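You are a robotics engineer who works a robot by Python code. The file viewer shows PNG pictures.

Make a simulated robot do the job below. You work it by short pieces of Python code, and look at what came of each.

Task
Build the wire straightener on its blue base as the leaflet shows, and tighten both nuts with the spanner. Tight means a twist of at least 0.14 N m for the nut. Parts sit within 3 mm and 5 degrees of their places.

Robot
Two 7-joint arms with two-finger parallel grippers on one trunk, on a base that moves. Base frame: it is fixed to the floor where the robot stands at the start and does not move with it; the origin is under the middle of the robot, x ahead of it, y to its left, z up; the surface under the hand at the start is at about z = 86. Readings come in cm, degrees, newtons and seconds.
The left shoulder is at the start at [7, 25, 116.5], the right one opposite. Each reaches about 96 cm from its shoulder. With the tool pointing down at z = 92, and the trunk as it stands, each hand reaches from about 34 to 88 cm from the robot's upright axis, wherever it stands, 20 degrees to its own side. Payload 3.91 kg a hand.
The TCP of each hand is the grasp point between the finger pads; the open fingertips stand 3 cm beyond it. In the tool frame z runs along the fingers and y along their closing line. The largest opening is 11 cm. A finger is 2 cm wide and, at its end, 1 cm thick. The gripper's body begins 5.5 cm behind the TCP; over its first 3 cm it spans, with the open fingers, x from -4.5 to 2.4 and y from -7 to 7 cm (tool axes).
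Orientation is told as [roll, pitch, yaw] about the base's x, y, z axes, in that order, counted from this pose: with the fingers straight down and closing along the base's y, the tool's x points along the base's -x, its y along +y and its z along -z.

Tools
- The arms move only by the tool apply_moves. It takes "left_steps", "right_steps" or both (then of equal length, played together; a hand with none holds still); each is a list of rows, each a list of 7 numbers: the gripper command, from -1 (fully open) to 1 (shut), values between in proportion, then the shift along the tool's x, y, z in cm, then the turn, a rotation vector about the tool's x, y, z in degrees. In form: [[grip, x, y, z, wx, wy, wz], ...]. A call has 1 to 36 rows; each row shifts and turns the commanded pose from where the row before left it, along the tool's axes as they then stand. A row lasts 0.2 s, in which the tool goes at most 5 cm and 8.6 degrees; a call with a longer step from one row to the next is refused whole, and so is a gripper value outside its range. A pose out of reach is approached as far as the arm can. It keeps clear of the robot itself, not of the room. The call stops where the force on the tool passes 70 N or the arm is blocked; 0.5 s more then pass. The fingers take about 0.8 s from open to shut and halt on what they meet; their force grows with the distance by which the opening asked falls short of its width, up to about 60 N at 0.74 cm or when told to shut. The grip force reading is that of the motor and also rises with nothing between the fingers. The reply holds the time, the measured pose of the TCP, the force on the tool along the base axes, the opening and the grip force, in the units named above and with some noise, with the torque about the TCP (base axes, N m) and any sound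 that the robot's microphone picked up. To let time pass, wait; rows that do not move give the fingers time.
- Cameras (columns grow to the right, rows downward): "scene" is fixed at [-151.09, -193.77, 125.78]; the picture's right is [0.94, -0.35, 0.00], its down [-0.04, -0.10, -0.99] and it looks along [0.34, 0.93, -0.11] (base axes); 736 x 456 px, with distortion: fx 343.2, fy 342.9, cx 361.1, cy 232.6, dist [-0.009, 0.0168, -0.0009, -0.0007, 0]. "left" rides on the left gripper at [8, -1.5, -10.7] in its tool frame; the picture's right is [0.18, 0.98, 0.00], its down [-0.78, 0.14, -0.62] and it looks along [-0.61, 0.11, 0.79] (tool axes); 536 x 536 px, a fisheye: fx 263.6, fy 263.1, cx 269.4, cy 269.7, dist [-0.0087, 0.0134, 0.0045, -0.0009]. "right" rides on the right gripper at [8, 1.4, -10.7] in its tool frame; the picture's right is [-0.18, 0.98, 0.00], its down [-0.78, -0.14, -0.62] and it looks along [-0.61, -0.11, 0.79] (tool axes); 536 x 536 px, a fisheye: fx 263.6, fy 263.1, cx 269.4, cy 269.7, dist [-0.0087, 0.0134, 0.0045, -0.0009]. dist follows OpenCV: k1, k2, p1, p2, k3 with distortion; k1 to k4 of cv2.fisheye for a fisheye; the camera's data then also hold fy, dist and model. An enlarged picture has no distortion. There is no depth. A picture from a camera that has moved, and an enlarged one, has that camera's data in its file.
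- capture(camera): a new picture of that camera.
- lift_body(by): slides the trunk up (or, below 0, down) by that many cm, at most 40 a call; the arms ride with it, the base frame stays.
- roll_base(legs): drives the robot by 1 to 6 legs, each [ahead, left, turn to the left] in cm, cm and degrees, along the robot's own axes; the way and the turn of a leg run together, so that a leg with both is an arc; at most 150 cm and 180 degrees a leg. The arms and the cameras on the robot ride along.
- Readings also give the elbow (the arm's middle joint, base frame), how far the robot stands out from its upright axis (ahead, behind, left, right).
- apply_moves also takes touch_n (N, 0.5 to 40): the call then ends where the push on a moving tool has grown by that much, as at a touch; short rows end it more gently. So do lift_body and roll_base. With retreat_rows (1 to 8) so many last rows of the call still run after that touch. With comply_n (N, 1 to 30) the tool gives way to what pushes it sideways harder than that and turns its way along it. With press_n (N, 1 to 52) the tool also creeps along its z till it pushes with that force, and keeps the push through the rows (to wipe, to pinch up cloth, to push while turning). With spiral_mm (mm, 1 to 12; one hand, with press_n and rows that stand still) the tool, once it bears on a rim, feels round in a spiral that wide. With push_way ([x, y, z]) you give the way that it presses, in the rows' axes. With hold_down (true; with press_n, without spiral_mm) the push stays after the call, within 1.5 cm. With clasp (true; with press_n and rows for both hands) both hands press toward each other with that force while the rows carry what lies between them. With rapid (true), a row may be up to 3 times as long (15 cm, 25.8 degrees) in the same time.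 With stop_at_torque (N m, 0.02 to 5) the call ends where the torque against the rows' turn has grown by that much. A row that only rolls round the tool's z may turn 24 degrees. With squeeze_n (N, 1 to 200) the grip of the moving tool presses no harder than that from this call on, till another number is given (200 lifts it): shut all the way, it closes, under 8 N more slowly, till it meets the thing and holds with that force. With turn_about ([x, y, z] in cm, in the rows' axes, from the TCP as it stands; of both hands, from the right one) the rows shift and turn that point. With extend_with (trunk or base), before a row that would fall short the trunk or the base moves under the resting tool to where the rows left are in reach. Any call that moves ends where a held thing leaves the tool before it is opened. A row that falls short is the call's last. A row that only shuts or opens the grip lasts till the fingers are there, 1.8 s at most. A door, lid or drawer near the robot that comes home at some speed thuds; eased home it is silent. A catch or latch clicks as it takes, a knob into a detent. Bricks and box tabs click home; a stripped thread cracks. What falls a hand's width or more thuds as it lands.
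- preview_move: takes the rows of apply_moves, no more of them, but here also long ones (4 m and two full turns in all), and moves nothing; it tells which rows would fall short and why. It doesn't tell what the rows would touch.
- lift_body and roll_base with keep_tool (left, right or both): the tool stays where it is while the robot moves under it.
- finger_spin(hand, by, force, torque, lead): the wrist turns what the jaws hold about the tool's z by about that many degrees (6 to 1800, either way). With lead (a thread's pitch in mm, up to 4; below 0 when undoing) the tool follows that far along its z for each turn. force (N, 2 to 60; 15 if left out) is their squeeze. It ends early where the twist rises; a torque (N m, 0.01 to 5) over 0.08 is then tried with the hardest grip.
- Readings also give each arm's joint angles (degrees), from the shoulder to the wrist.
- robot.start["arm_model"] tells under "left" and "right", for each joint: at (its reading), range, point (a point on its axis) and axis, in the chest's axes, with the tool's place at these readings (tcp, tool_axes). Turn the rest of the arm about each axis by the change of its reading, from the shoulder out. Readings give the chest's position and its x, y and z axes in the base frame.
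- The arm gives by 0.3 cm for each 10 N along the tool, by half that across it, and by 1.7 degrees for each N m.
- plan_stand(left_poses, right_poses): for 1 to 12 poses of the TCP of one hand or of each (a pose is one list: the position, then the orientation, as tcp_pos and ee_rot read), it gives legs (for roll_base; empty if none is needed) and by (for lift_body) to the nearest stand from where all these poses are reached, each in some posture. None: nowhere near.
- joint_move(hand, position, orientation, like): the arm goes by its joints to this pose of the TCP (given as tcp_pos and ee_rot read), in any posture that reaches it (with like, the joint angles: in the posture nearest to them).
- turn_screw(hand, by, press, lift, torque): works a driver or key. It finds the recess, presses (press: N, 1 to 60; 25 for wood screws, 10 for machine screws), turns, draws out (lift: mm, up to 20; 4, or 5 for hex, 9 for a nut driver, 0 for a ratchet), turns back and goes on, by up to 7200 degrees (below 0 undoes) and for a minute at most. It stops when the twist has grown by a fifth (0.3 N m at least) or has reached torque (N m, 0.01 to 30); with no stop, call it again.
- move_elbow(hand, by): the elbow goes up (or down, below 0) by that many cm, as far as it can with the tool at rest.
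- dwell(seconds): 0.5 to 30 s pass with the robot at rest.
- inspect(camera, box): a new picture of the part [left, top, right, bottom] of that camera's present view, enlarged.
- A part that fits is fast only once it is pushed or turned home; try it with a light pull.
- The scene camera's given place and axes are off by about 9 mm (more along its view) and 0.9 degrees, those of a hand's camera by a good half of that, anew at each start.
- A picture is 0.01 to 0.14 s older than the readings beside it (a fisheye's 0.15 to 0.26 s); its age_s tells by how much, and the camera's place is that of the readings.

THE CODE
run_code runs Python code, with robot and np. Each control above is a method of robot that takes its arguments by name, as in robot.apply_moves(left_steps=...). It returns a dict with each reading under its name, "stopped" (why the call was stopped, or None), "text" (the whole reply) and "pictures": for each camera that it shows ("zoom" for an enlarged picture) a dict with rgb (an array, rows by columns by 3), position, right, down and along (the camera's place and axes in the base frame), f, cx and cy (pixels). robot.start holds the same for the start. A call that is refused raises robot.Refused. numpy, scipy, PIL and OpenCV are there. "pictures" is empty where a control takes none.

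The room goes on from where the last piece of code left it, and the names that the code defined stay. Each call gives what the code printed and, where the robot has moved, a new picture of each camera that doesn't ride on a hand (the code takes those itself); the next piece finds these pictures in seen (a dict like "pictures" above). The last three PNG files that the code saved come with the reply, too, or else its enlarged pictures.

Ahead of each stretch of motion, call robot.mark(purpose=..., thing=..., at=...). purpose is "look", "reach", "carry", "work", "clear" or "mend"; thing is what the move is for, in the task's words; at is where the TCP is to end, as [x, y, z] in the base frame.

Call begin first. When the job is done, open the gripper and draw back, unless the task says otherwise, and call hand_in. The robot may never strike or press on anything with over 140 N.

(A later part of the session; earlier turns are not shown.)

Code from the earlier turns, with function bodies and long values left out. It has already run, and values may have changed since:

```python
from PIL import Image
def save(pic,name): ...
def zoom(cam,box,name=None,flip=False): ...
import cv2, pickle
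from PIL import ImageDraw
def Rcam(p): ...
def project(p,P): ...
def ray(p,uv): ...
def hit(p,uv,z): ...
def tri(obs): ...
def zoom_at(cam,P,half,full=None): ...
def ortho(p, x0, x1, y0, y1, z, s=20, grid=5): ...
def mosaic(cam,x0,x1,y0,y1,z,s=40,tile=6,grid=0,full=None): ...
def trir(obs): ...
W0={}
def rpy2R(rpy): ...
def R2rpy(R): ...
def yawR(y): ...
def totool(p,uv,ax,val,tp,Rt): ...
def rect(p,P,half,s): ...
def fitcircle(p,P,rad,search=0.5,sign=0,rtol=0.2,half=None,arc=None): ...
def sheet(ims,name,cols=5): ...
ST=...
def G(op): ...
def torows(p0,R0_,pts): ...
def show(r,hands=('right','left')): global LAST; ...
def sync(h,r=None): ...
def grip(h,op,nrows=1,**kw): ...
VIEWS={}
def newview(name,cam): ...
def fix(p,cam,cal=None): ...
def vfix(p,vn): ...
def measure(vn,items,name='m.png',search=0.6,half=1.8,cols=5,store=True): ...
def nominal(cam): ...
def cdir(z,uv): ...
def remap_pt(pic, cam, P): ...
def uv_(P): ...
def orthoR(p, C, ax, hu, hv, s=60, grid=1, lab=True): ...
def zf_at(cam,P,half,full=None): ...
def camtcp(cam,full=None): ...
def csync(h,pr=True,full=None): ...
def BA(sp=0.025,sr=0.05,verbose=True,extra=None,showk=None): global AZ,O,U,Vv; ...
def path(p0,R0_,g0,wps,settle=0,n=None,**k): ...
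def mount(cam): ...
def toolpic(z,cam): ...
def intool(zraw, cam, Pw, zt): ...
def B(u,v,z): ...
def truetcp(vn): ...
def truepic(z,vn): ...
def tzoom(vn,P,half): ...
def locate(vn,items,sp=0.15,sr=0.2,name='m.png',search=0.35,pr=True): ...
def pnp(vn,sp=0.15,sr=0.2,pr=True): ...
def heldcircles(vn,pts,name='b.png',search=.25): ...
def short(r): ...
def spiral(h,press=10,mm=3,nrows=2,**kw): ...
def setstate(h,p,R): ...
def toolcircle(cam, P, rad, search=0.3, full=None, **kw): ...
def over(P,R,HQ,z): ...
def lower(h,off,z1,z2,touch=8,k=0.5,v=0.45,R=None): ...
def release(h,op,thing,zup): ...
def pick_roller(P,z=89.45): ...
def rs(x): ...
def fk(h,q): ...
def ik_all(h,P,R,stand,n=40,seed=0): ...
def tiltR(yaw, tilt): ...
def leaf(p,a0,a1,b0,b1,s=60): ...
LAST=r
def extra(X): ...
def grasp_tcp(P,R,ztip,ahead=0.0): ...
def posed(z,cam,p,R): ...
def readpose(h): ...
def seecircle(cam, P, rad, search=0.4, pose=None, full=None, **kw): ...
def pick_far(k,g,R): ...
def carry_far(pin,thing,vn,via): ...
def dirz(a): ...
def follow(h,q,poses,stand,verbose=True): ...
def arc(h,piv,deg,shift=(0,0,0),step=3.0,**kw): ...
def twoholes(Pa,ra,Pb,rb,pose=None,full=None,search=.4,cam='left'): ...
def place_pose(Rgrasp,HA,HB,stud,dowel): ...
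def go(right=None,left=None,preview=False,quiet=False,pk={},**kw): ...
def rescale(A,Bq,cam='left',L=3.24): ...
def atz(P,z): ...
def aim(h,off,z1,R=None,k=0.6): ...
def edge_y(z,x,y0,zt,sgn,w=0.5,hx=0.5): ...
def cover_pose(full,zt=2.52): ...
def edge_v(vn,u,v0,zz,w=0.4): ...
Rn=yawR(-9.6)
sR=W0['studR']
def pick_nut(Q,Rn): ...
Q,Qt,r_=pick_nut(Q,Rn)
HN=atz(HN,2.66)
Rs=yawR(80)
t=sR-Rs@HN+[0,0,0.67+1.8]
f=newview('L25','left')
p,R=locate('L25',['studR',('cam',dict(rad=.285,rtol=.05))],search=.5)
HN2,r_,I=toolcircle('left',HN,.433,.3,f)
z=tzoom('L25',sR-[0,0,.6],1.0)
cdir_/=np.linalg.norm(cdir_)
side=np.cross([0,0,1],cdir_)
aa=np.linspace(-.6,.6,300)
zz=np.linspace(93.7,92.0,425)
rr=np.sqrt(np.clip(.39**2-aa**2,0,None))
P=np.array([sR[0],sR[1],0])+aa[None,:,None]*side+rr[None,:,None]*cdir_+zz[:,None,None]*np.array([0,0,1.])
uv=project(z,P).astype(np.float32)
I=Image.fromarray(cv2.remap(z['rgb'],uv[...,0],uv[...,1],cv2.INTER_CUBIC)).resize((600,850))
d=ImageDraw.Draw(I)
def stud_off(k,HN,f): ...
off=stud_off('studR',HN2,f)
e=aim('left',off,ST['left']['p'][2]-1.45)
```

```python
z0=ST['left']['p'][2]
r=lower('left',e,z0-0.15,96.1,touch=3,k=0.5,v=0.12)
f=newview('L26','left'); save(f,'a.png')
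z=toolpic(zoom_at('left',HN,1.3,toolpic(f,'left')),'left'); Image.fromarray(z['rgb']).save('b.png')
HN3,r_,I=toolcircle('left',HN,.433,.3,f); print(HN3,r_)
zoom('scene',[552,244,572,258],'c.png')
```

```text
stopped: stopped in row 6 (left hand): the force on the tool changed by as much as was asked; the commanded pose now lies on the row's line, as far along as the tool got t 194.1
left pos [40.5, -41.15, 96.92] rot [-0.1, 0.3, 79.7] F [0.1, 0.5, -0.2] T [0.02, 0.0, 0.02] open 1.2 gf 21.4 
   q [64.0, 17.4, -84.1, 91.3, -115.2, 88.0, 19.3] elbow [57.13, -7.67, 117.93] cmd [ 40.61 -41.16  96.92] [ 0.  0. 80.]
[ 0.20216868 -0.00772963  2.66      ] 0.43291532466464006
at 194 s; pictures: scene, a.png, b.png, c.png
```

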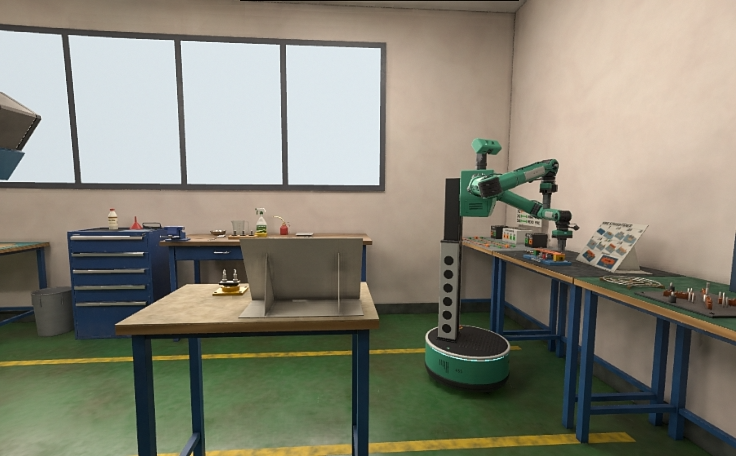

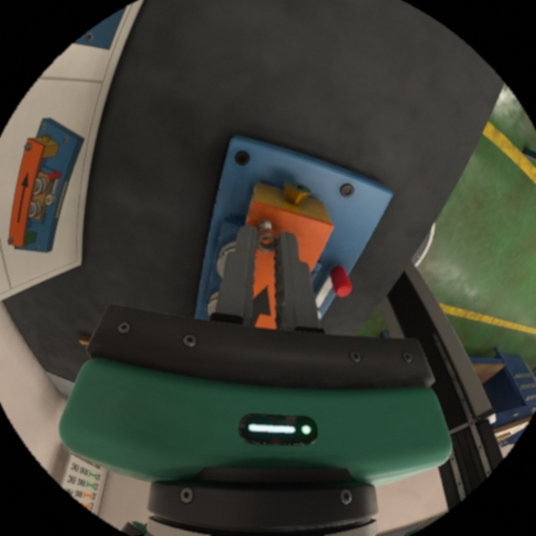

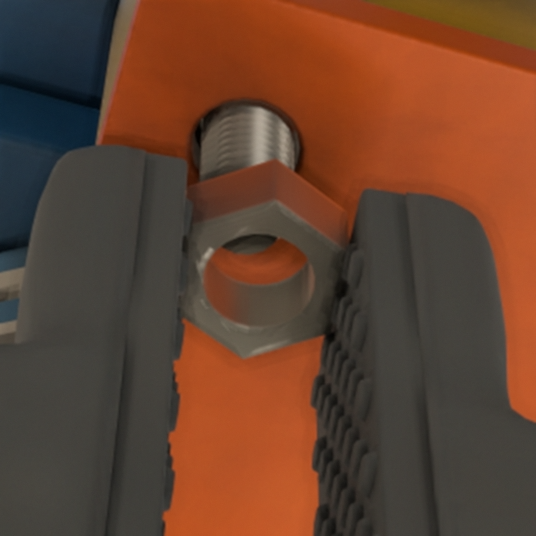

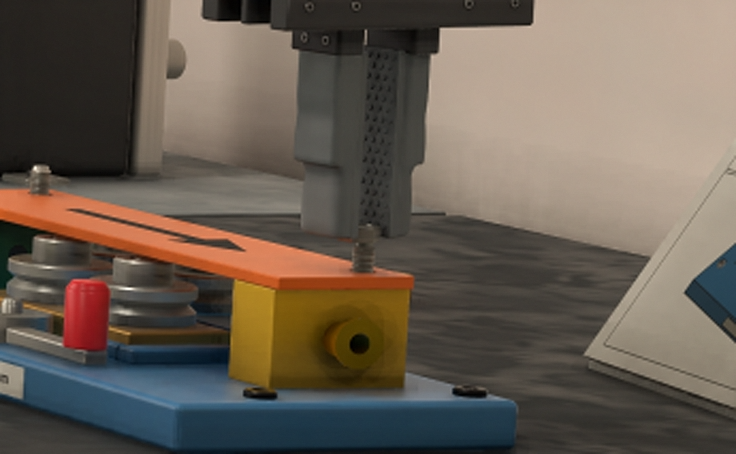

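```python
def orthoT(z,C,h=1.2,s=250,grid=0.2):
    # tool-frame plane z=C[2]; up = +x (toward the camera), right = +y
    a=-h+(np.arange(int(2*h*s))+.5)/s
    P=np.stack(np.broadcast_arrays(C[0]-a[:,None],C[1]+a[None,:],C[2]),-1); uv=project(z,P).astype(np.float32)
    im=Image.fromarray(cv2.remap(z['rgb'],uv[...,0],uv[...,1],cv2.INTER_CUBIC)); d=ImageDraw.Draw(im,'RGBA')
    for u in np.arange(-int(h/grid)*grid,h,grid):
        c=(0,255,255,110 if abs(u)<1e-6 else 40); d.line([((u+h)*s,0),((u+h)*s,im.size[1])],fill=c); d.text(((u+h)*s+2,2),'%.1f'%u,fill=(255,255,0))
        d.line([(0,(h-u)*s),(im.size[0],(h-u)*s)],fill=c); d.text((2,(h-u)*s),'%.1f'%u,fill=(255,255,0))
    return im
orthoT(z,np.array([0.2,-0.01,3.33])).save('a.png')
p,R=readpose('left'); zc=96.92-92.25
Q,r_,I=fitcircle(z,[0.2,0,zc],.46,.3,rtol=.05,arc=(170,370)); print('cover hole in tool',Q,r_); I.save('b.png')
```

```text
cover hole in tool [ 0.20005329 -0.18123068  4.67      ] 0.4673187921796652
at 194 s; pictures: a.png, b.png
```

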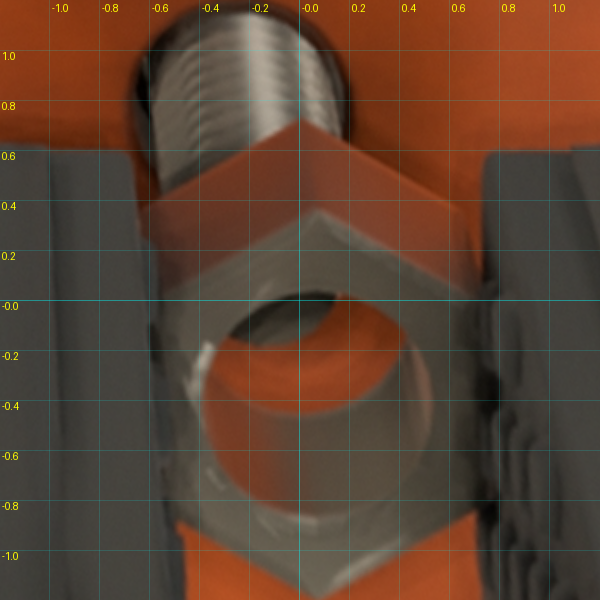

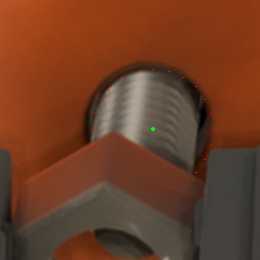

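```python
R=ST['left']['R']; q=ST['left']['p']+R@np.array([0.10,-0.14,0]); 
r=go(left=[(q+[0,0,0.05],R)],pk=dict(v=0.2,ease=0,settle=1))
f=newview('L27','left'); z=toolpic(zoom_at('left',HN,1.3,toolpic(f,'left')),'left'); orthoT(z,np.array([0.2,-0.01,3.33])).save('a.png')
```

```text
stopped: None t 194.8
left pos [40.7, -41.15, 96.86] rot [-0.1, 0.3, 79.7] F [0.6, -0.4, -0.7] T [-0.01, 0.0, -0.01] open 1.2 gf 20.3 
   q [64.0, 17.5, -84.0, 91.0, -115.1, 88.0, 19.0] elbow [57.13, -7.67, 117.93] cmd [ 40.73 -41.28  96.97] [ 0.  0. 80.]
at 195 s; pictures: scene, a.png
```

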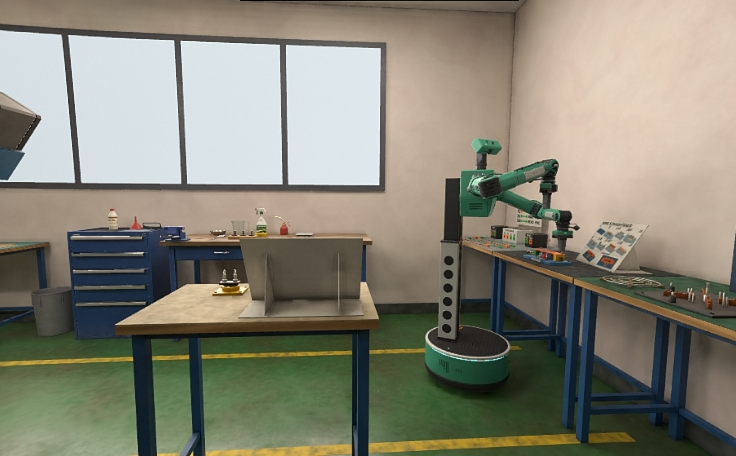

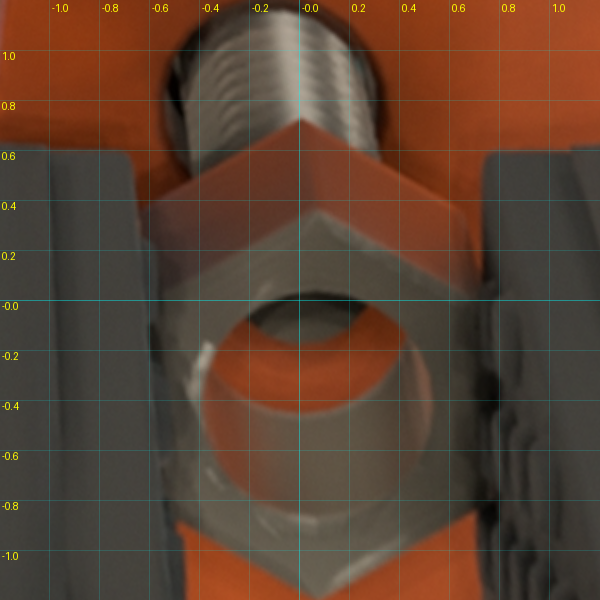

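```python
q=ST['left']['p']+R@np.array([0.02,0,0])
r=go(left=[([q[0],q[1],96.1],R)],pk=dict(v=0.1,ease=0),touch_n=4)
f=newview('L28','left'); z=toolpic(zoom_at('left',HN,1.3,toolpic(f,'left')),'left'); orthoT(z,np.array([0.2,-0.01,3.33])).save('a.png')
```

```text
stopped: None t 197.1
left pos [40.68, -41.31, 96.04] rot [0.1, 0.4, 79.6] F [-1.9, -1.3, 0.1] T [-0.05, 0.05, 0.01] open 1.2 gf 20.9 
   q [63.6, 17.4, -84.3, 90.5, -115.5, 87.2, 18.7] elbow [56.97, -7.57, 117.72] cmd [ 40.72 -41.3   96.1 ] [ 0.  0. 80.]
at 197 s; pictures: scene, a.png
```

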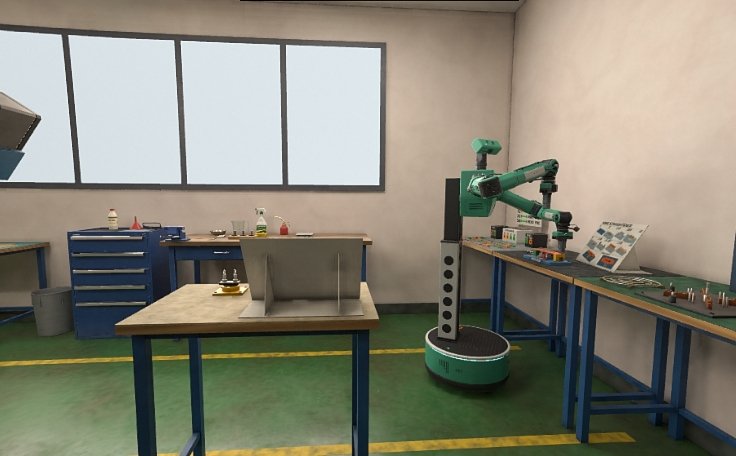

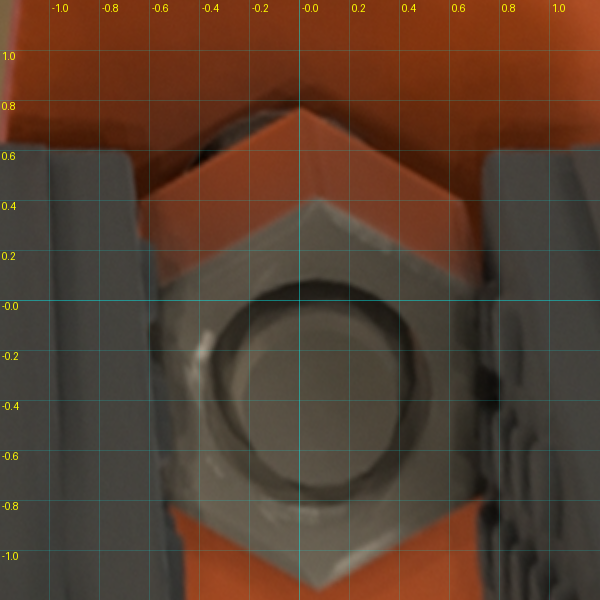

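```python
q=ST['left']['p'].copy()
r=go(left=[([q[0]-0.02,q[1]-0.01,95.5],R)],pk=dict(v=0.1,ease=0),touch_n=4)
f=newview('L29','left'); z=toolpic(zoom_at('left',HN,1.3,toolpic(f,'left')),'left'); orthoT(z,np.array([0.2,-0.01,3.33])).save('a.png')
zoom('scene',[552,244,572,258],'c.png')
```

```text
stopped: stopped in row 3 (left hand): the force on the tool changed by as much as was asked; the commanded pose now lies on the row's line, as far along as the tool got t 198.2
left pos [40.68, -41.32, 96.04] rot [0.0, 0.4, 79.6] F [-2.0, 1.2, -0.7] T [0.0, 0.02, -0.02] open 1.2 gf 21.9 
   q [63.6, 17.2, -84.3, 90.3, -115.4, 87.3, 18.6] elbow [56.7, -7.83, 117.46] cmd [ 40.72 -41.3   96.04] [ 0.  0. 80.]
at 198 s; pictures: scene, a.png, c.png
```

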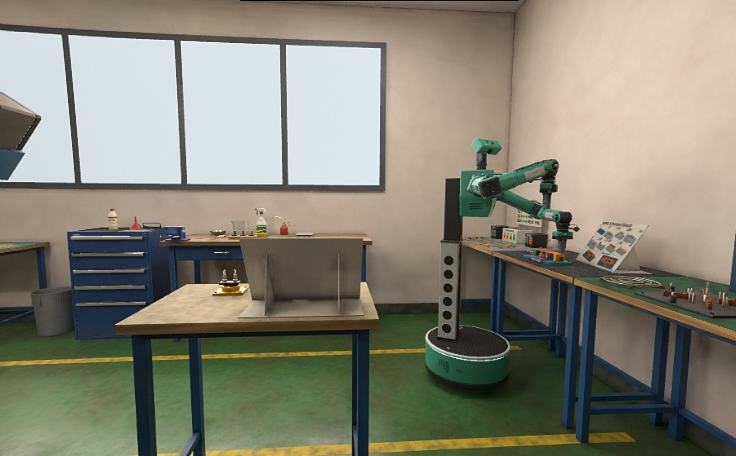

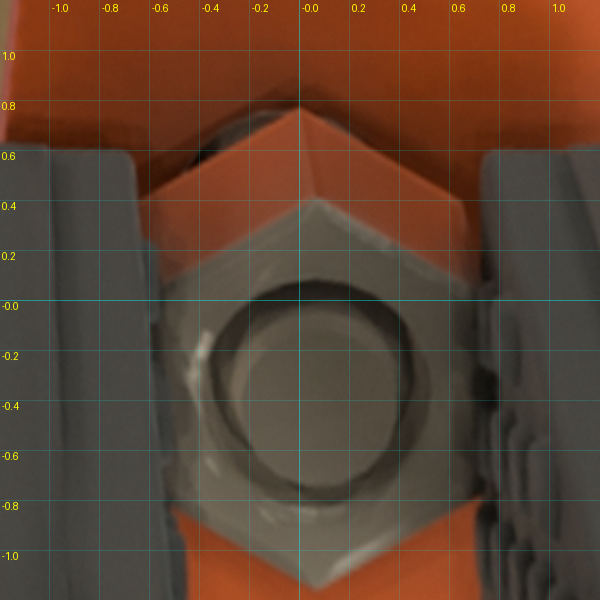

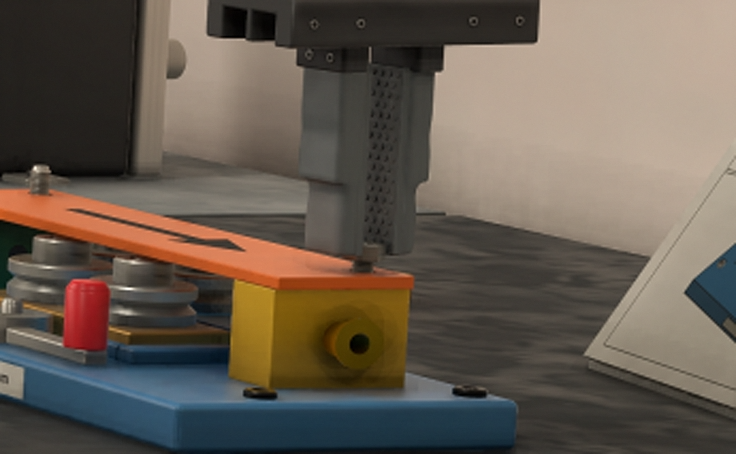

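```python
robot.mark(purpose='work',thing='first nut',at=[40.6,-41.56,95.6])
def nut_height(k,name='a.png'):
    f=robot.capture(camera='left')['pictures']['left']; p,R=readpose('left'); 
    S=R.T@(W0[k]-p); S[:2]=np.clip(S[:2],-.4,.4); z=toolpic(zoom_at('left',S,1.4,toolpic(f,'left')),'left'); orthoT(z,np.array([0,0,S[2]]),1.3,230).save(name)
    Q,r_,I=fitcircle(z,S,.297,.35,rtol=.04); print('stud top in tool',Q.round(3),round(r_,3)); return Q,z
rows=[[1.0,0,0,0,0,0,15.0]]*12
try: r=robot.apply_moves(left_steps=rows,press_n=3,turn_about=[0.25,-0.01,0],stop_at_torque=0.1)
except robot.Refused as ex:
    print(ex); r=robot.apply_moves(left_steps=[[1.0,0,0,0,0,0,8.2]]*22,press_n=3,turn_about=[0.25,-0.01,0],stop_at_torque=0.1)
sync('left',r); show(r,('left',)); short(r)
Q,z=nut_height('studR'); zoom('scene',[552,244,572,258],'c.png')
```

```text
stopped: None t 201.1
left pos [40.64, -41.84, 96.15] rot [0.1, -0.1, -100.7] F [-0.4, -1.5, 2.6] T [-0.06, -0.01, 0.02] open 1.22 gf 21.5 
   q [76.9, 15.8, -102.0, 89.3, -103.1, 74.4, -157.5] elbow [58.31, -10.66, 125.83] cmd [ 40.64 -41.84  96.15] [ 1.000e-01 -1.000e-01 -1.007e+02]

stud top in tool [0.159 0.003 2.617] 0.298
at 201 s; pictures: scene, a.png, c.png
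```

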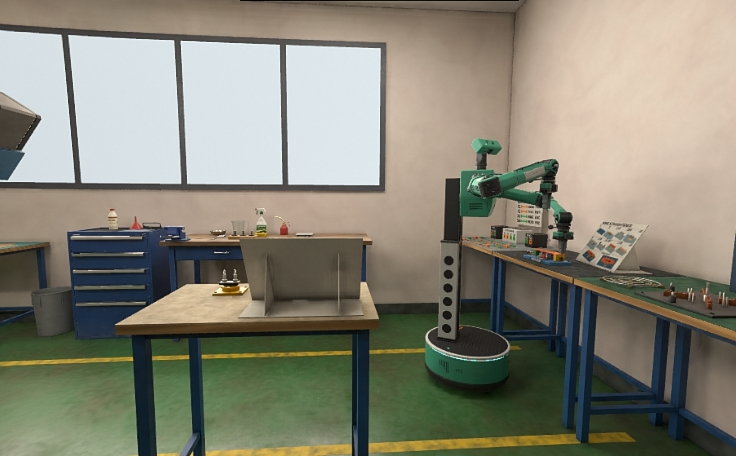

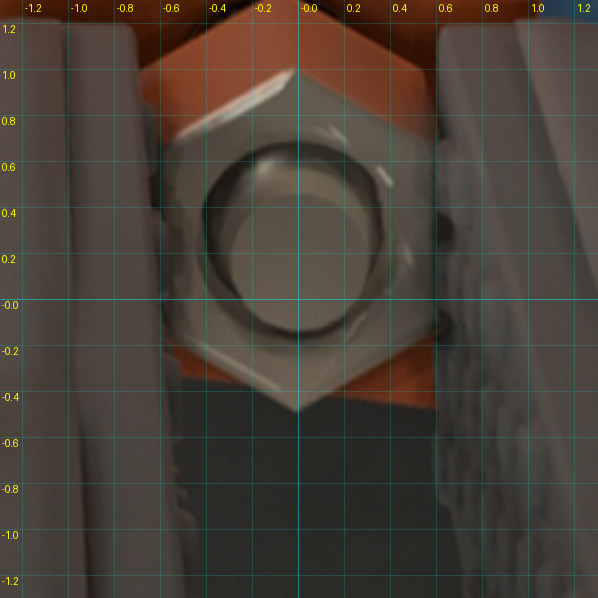

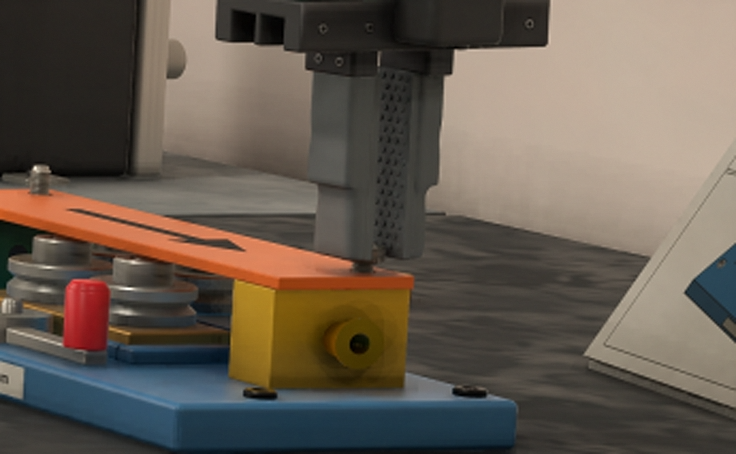

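```python
axR=np.array([40.66,-41.58])
grip('left',2.3)
z0=ST['left']['p'][2]
# shift onto the axis during the first part of the wind-back
R=ST['left']['R']; d=R.T@np.r_[axR-ST['left']['p'][:2],-0.12]
rows=[[G(2.3),float(d[0]),float(d[1]),float(d[2]),0,0,-8.0]]+[[G(2.3),0,0,0,0,0,-21.5]]*8
r=robot.apply_moves(left_steps=rows); sync('left',r); show(r,('left',))
Q,z=nut_height('studR')
```

```text
stopped: None t 201.7
left pos [40.7, -41.72, 96.07] rot [0.0, 0.0, -100.3] F [0.3, 0.5, -0.4] T [-0.05, -0.04, 0.02] open 2.35 gf 0.0 
   q [76.8, 15.8, -102.0, 89.2, -103.1, 74.4, -157.2] elbow [58.5, -10.6, 125.47] cmd [ 40.64 -41.84  96.15] [ 1.000e-01 -1.000e-01 -1.007e+02]
stopped: None t 204.1
left pos [40.55, -41.48, 95.84] rot [0.1, 0.3, 79.7] F [0.4, 0.1, -0.2] T [0.0, -0.01, -0.02] open 2.35 gf 0.0 
   q [64.3, 16.9, -85.6, 89.7, -114.8, 86.2, 19.0] elbow [56.79, -7.89, 118.16] cmd [ 40.55 -41.48  95.84] [ 0.1  0.3 79.7]
stud top in tool [-0.015  0.018  2.308] 0.298
at 204 s; pictures: scene, a.png
```

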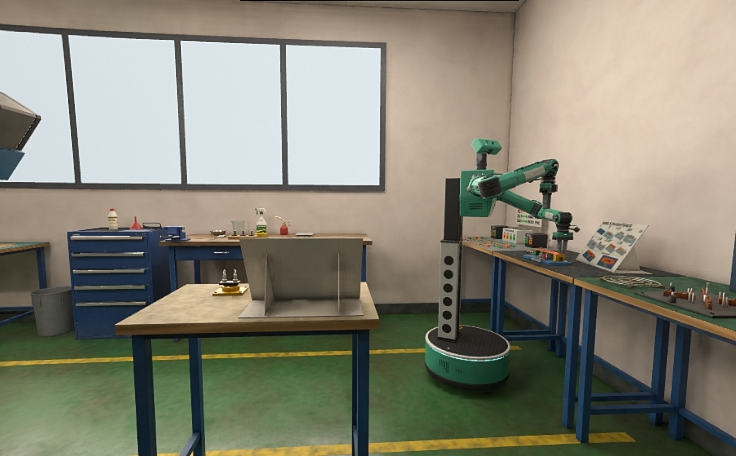

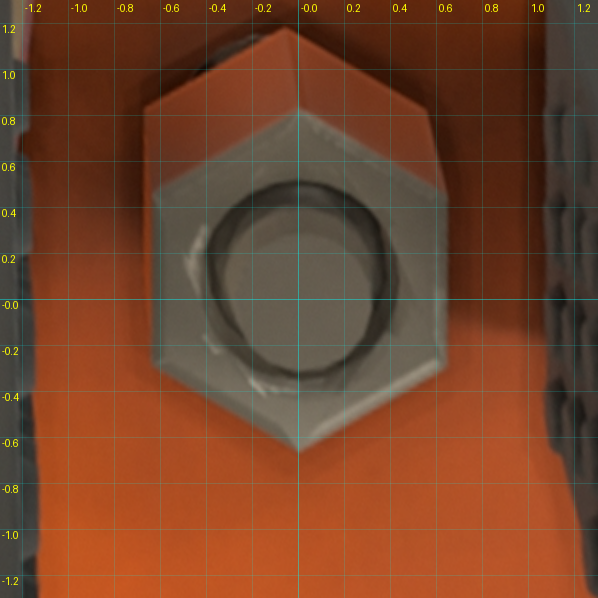

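```python
r=robot.finger_spin(hand='left',by=1450,force=10,torque=0.05,lead=1.25); sync('left',r); ST['left']['g']=G(r['left_opening']); show(r,('left',)); short(r)
Q,z=nut_height('studR'); zoom('scene',[552,244,572,258],'c.png')
```

```text
stopped: None t 266.9
left pos [40.62, -41.47, 95.45] rot [0.1, -0.6, -27.5] F [0.6, 0.5, -0.9] T [0.02, 0.03, 0.02] open 2.09 gf 0.0 
   q [74.3, 16.2, -99.3, 89.4, -106.1, 76.6, -84.4] elbow [57.91, -9.86, 123.92] cmd [ 40.62 -41.47  95.45] [  0.1  -0.6 -27.5]
fingers rolled: 1067.0 | strokes: 8
stud top in tool [-0.042  0.031  1.918] 0.295
at 267 s; pictures: scene, a.png, c.png
```

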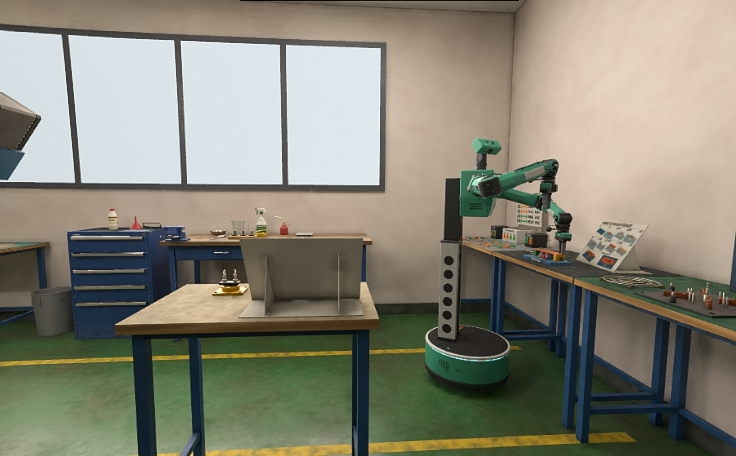

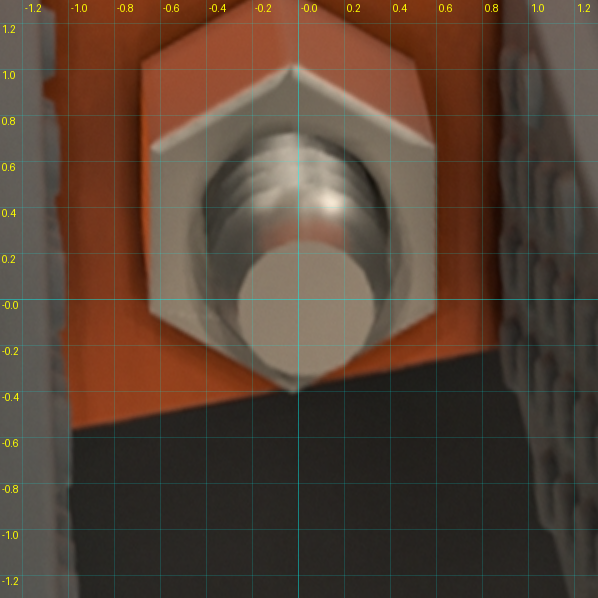

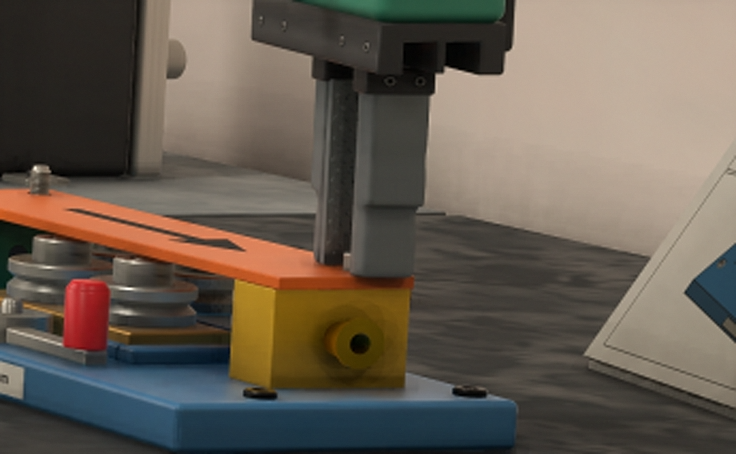

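```python
r=robot.finger_spin(hand='left',by=600,force=10,torque=0.05,lead=1.25); sync('left',r); ST['left']['g']=G(r['left_opening']); show(r,('left',)); short(r)
Q,z=nut_height('studR'); zoom('scene',[552,244,572,258],'c.png')
```

```text
stopped: the twist at the wrist rose to the torque asked for t 297.1
left pos [40.58, -41.48, 95.55] rot [0.2, 0.2, -160.0] F [0.5, -0.7, -0.3] T [-0.02, 0.02, -0.01] open 2.15 gf 0.0 
   q [54.1, 14.8, -72.3, 89.4, -125.2, 95.4, 134.0] elbow [53.62, -6.68, 112.25] cmd [ 40.58 -41.48  95.55] [   0.2    0.2 -160. ]
fingers rolled: 183.0 | strokes: 5 | stopped: the twist at the wrist rose to the torque asked for
stud top in tool [-0.016  0.018  2.018] 0.297
at 297 s; pictures: scene, a.png, c.png
```

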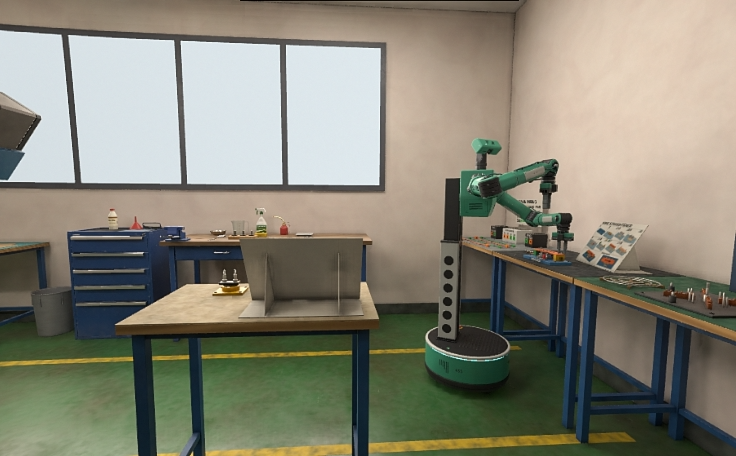

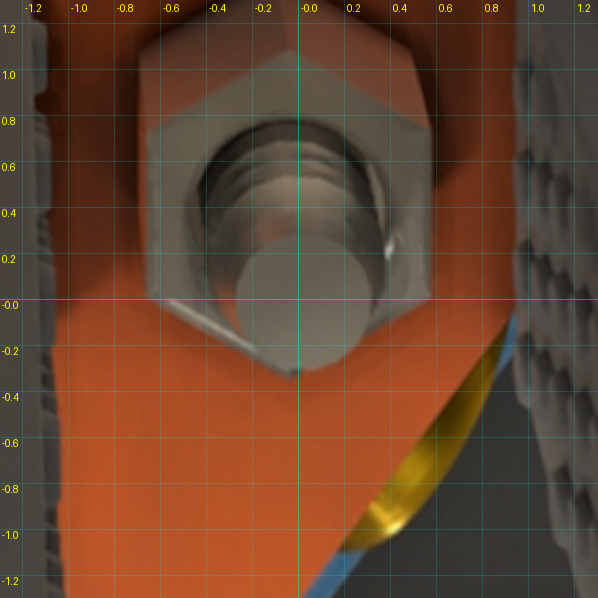

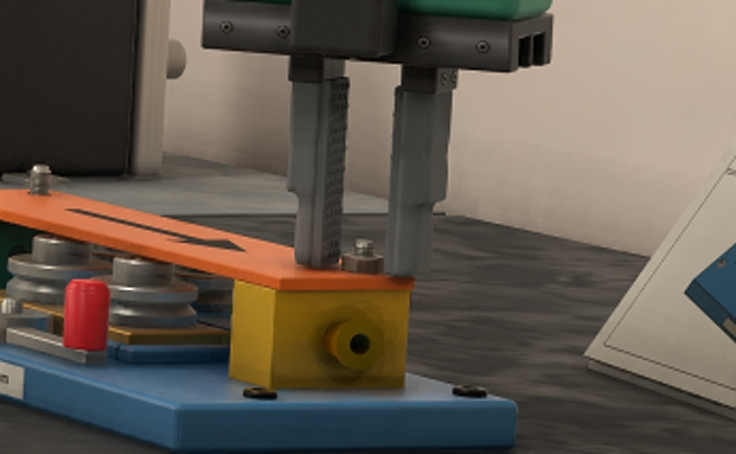

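```python
NUTAZ={'studR':20.0}
p=ST['left']['p'].copy(); na=W0['nutA']; Rn=yawR(130.5); gn=np.array([na[0],na[1],89.1]); sL=W0['studL']
wl=[(p+[0,0,4.5],ST['left']['R'],G(2.3)),([na[0]+1,na[1]-5,99.5],yawR(140),G(2.6)),(gn+[0,0,6.5],Rn,G(2.6)),(gn+[0,0,3],Rn,G(2.6))]
go(left=wl+[(gn,Rn),(gn+[0,0,7],Rn),([sL[0],sL[1],101],yawR(180)),([sL[0],sL[1],96],yawR(180)),([sL[0],sL[1],96],yawR(90)),([sL[0],sL[1],96],yawR(0)),([sL[0],sL[1],96],yawR(-60))],preview=True)
```

```text
56 rows; every row is in reach
at 297 s; pictures: scene
```

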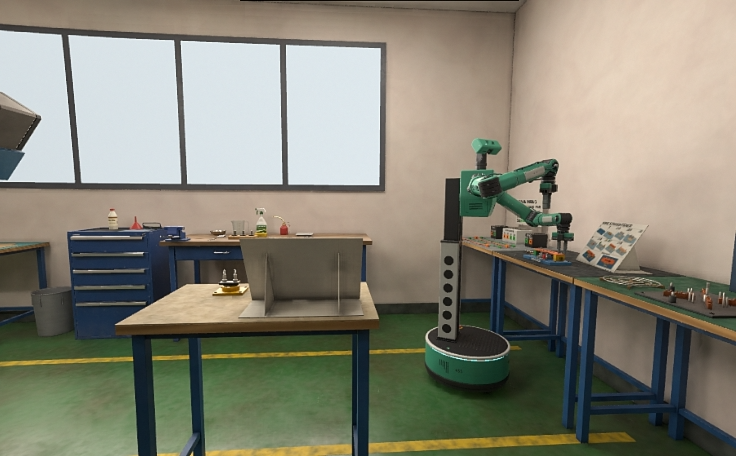

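```python
robot.mark(purpose='reach',thing='second nut',at=[float(x) for x in gn])
go(left=wl,pk=dict(v=3.8,w=8,blend=2.5,ease=2,settle=2))
f=newview('L30','left'); save(f,'a.png')
Q,r_,I,Qt=seecircle('left',na,.433,.5); print(Q.round(3),r_,Qt.round(3)); I.save('b.png')
```

```text
stopped: None t 300.4
left pos [39.55, -5.94, 91.94] rot [0.1, 0.3, 131.1] F [0.5, -0.7, -0.1] T [0.02, 0.0, -0.01] open 2.56 gf 0.0 
   q [40.8, 61.0, -88.6, 137.3, -137.5, 80.1, 78.0] elbow [59.54, 24.41, 118.75] cmd [39.83 -5.75 92.1 ] [  0.    0.  130.5]
[39.847 -5.805 86.472] 0.43460933893484477 [ 0.065 -0.322  5.468]
at 300 s; pictures: scene, a.png, b.png
```

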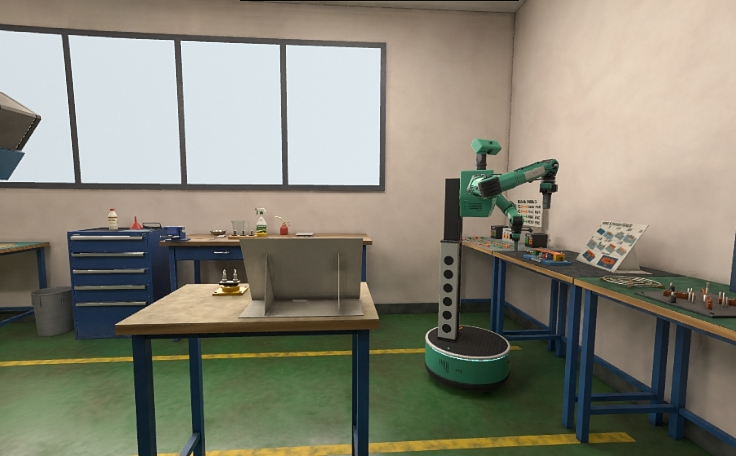

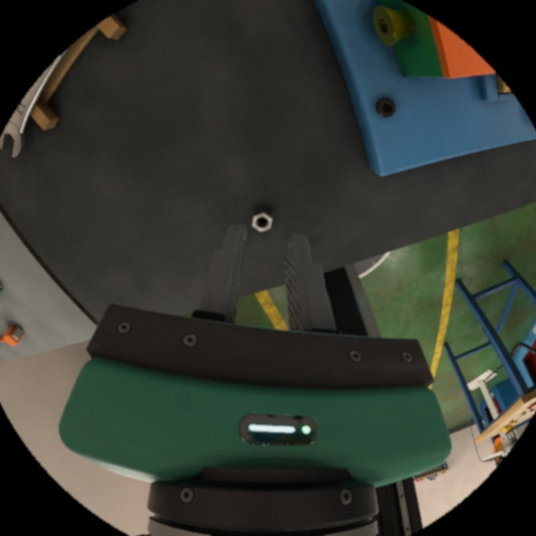

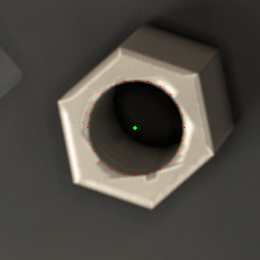

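```python
Q,Qt,r_=pick_nut(Q,Rn)
HN=None
if np.hypot(*Qt[:2])<0.35 and abs(r_-.433)<.02 and 88.88<LAST['left_tcp_pos'][2]<89.2:
    grip('left',None,squeeze_n=25)
    HN,r_,I=toolcircle('left',[Qt[0],0,LAST['left_tcp_pos'][2]-86.46],.433,.3); print(HN,r_); I.save('b.png')
save(robot.capture(camera='left')['pictures']['left'],'a.png')
```

```text
stopped: None t 301.9
left pos [39.9, -5.72, 89.08] rot [0.0, 0.2, 131.0] F [0.1, 1.0, -0.4] T [0.0, 0.01, 0.01] open 2.25 gf 0.0 
   q [38.6, 60.4, -89.5, 133.5, -139.9, 77.0, 76.6] elbow [59.57, 24.26, 117.87] cmd [39.99 -5.71 89.13] [  0.    0.  130.5]
[39.777 -5.707 86.472] 0.436092011374909 [-0.1    0.084  2.607]
stopped: None t 302.9
left pos [39.87, -5.7, 89.08] rot [0.2, 0.2, 131.0] F [0.5, 0.4, 0.4] T [-0.01, -0.01, 0.03] open 1.22 gf 20.7 
   q [38.5, 60.5, -89.4, 133.5, -139.9, 76.8, 76.5] elbow [59.75, 24.51, 117.69] cmd [39.99 -5.71 89.13] [  0.    0.  130.5]
[-7.55678131e-02  1.83156590e-03  2.62000000e+00] 0.43828788816949854
at 303 s; pictures: scene, b.png, a.png
```

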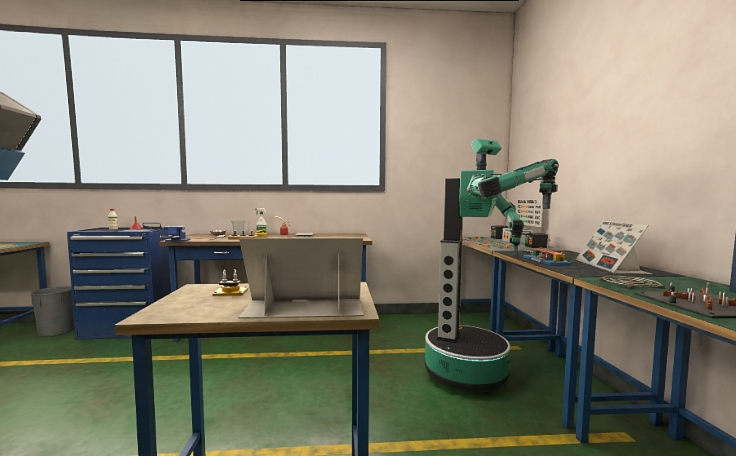

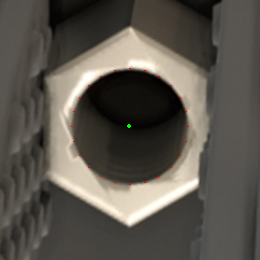

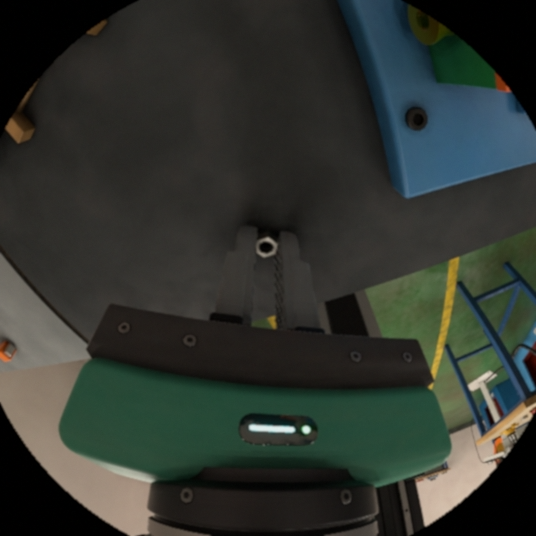

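```python
HN=atz(HN,2.58); print(HN)
Rs=yawR(185); t=sL-Rs@HN+[0,0,0.67+1.8]; p=ST['left']['p'].copy()
robot.mark(purpose='carry',thing='second nut',at=[float(t[0]),float(t[1]),96.0])
go(left=[(p+[0.5,-1.5,8.5],Rn),(t+[-1,2,3],yawR(178)),(t+[0,0,2],Rs),(t,Rs)],pk=dict(v=3.2,w=8,blend=1.5,ease=3,settle=2))
f=newview('L31','left'); save(f,'a.png')
HN2,r_,I=toolcircle('left',HN,.433,.3,f); print(HN2,r_); I.save('b.png')
off=stud_off('studL',HN2,f); print('read-cmd',(LAST['left_tcp_pos']-ST['left']['p']).round(3))
```

```text
[-4.9525783e-02 -2.3760639e-03  2.5800000e+00]
stopped: None t 306.2
left pos [46.86, -20.84, 98.61] rot [0.2, 0.2, -175.0] F [-0.2, -0.8, 1.1] T [0.0, -0.01, -0.02] open 1.22 gf 21.1 
   q [50.2, 46.6, -72.3, 121.2, -119.4, 92.6, 121.3] elbow [61.58, 13.4, 116.75] cmd [ 46.91 -20.87  98.59] [   0.    0. -175.]
[-0.04585424 -0.00295649  2.58      ] 0.43849680177262373
read [ 46.86 -20.84  98.61] [0.044 0.055 2.493] 0.298
cam [ 46.83 -20.85  98.48] [-0.027  0.037  2.361] 0.296
read-cmd [-0.053  0.03   0.023]
at 306 s; pictures: scene, a.png, b.png, m.png
```

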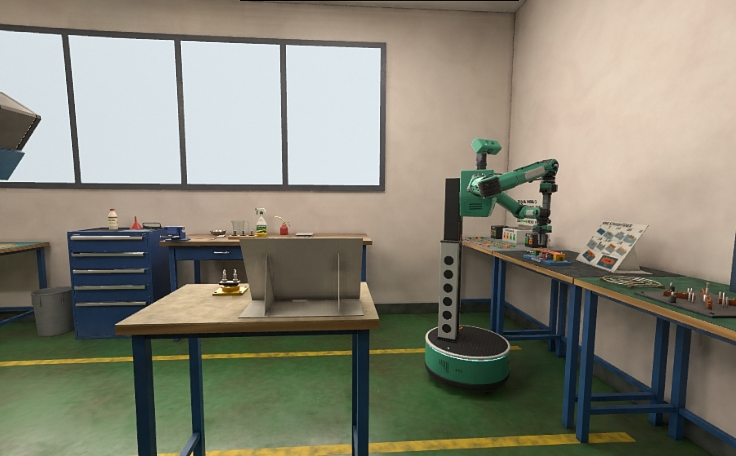

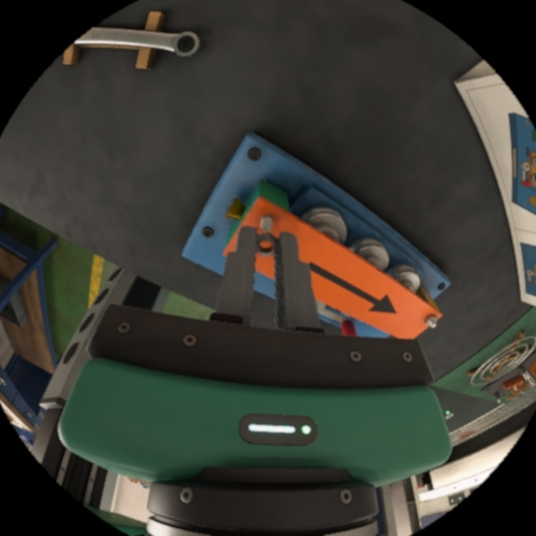

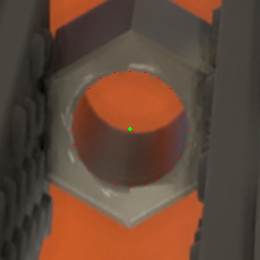

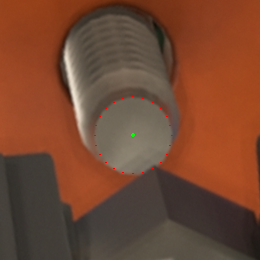

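```python
q=ST['left']['p']-(off-0.5*(np.array(LAST['left_tcp_pos'])-ST['left']['p'])); R=ST['left']['R']
go(left=[([q[0],q[1],97.05],R)],pk=dict(v=0.5,ease=1,settle=1))
f=newview('L32','left'); z=toolpic(zoom_at('left',HN,1.3,toolpic(f,'left')),'left'); orthoT(z,np.array([HN2[0],HN2[1],3.25])).save('a.png')
```

```text
stopped: None t 307.6
left pos [46.78, -21.03, 96.93] rot [0.2, 0.2, -175.0] F [1.1, -0.1, 0.4] T [0.0, 0.05, -0.03] open 1.22 gf 21.5 
   q [49.1, 46.2, -73.0, 119.9, -121.0, 91.3, 120.7] elbow [61.02, 13.51, 116.16] cmd [ 46.88 -20.9   97.05] [   0.    0. -175.]
at 308 s; pictures: scene, a.png
```

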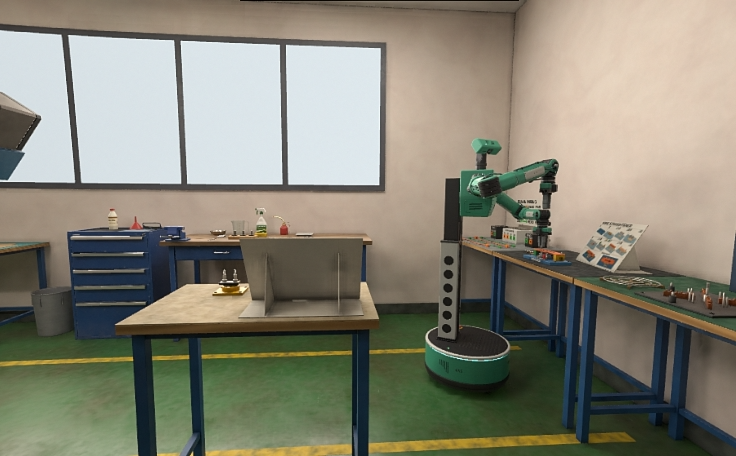

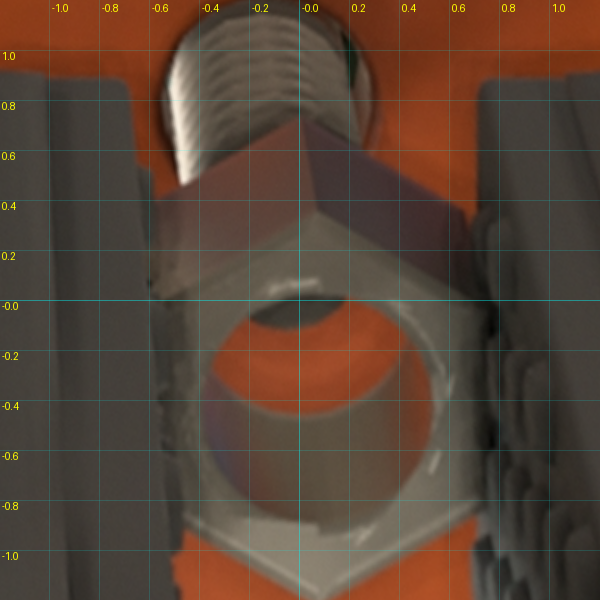

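```python
q=ST['left']['p']+R@np.array([0.06,0.02,0])
r=go(left=[([q[0],q[1],96.9],R),([q[0],q[1],95.6],R)],pk=dict(v=0.12,blend=0.03,ease=0),touch_n=4)
f=newview('L33','left'); z=toolpic(zoom_at('left',HN,1.3,toolpic(f,'left')),'left'); orthoT(z,np.array([HN2[0],HN2[1],3.25])).save('a.png')
```

```text
stopped: stopped in row 10 (left hand): the force on the tool changed by as much as was asked; the commanded pose now lies on the row's line, as far along as the tool got t 310.1
left pos [46.83, -20.92, 96.01] rot [0.2, 0.2, -175.0] F [1.2, 0.4, -0.3] T [0.02, -0.01, 0.04] open 1.22 gf 21.8 
   q [48.3, 46.1, -73.4, 119.2, -122.0, 90.4, 120.4] elbow [61.05, 13.77, 116.02] cmd [ 46.94 -20.92  96.01] [   0.    0. -175.]
at 310 s; pictures: scene, a.png
```

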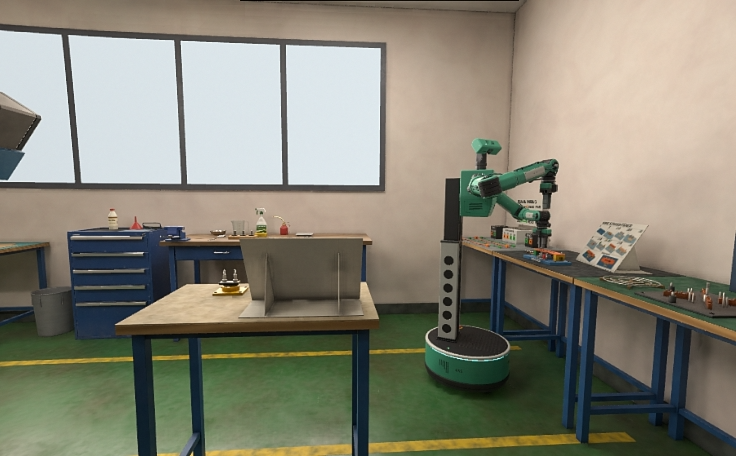

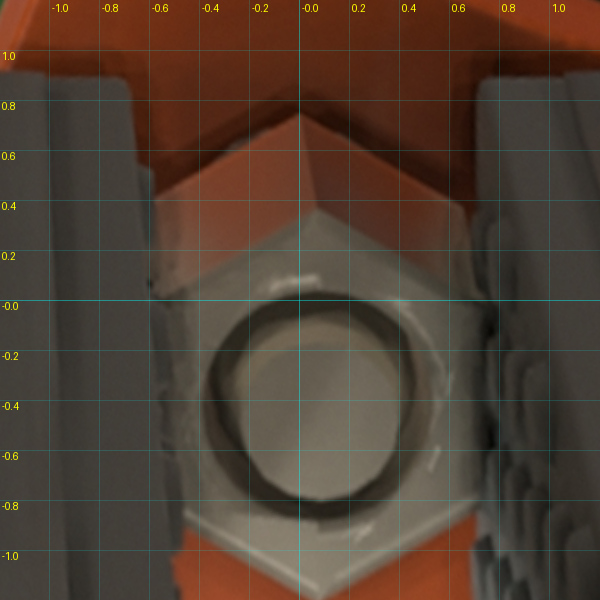

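```python
robot.mark(purpose='work',thing='second nut',at=[46.85,-20.9,95.55])
def nut_depth(k,name='a.png'):
    Q,z=nut_height(k,name); o,_=mount('left'); best=None
    for d in np.arange(-0.05,0.75,0.04):
        C=np.array([Q[0],Q[1],Q[2]+d]); an=np.radians(np.arange(-80,81,8)); e=np.stack([np.cos(an),np.sin(an),0*an],-1)
        def lum(r):
            uv=project(z,C+r*e).astype(np.float32)[None]; return cv2.remap(z['rgb'],uv[...,0],uv[...,1],cv2.INTER_LINEAR).astype(float).mean()
        s=lum(.46)-lum(.40)
        if best is None or s>best[0]: best=(s,d)
    print('nut top below stud top',round(best[1],2)); return Q,best[1]
r=robot.apply_moves(left_steps=[[1.0,0,0,0,0,0,20.0]]*12,press_n=3,stop_at_torque=0.1); sync('left',r); show(r,('left',))
Q,d=nut_depth('studL')
```

```text
stopped: None t 313.0
left pos [46.94, -20.9, 95.88] rot [-0.3, 0.0, -55.0] F [1.5, -0.4, 2.7] T [-0.08, 0.01, 0.01] open 1.22 gf 21.0 
   q [71.5, 47.0, -101.2, 119.0, -113.8, 74.9, -111.9] elbow [64.57, 10.39, 125.59] cmd [ 46.94 -20.9   95.88] [ -0.3   0.  -55. ]
stud top in tool [ 0.    -0.012  2.343] 0.296
nut top below stud top 0.19
at 313 s; pictures: scene, a.png
```

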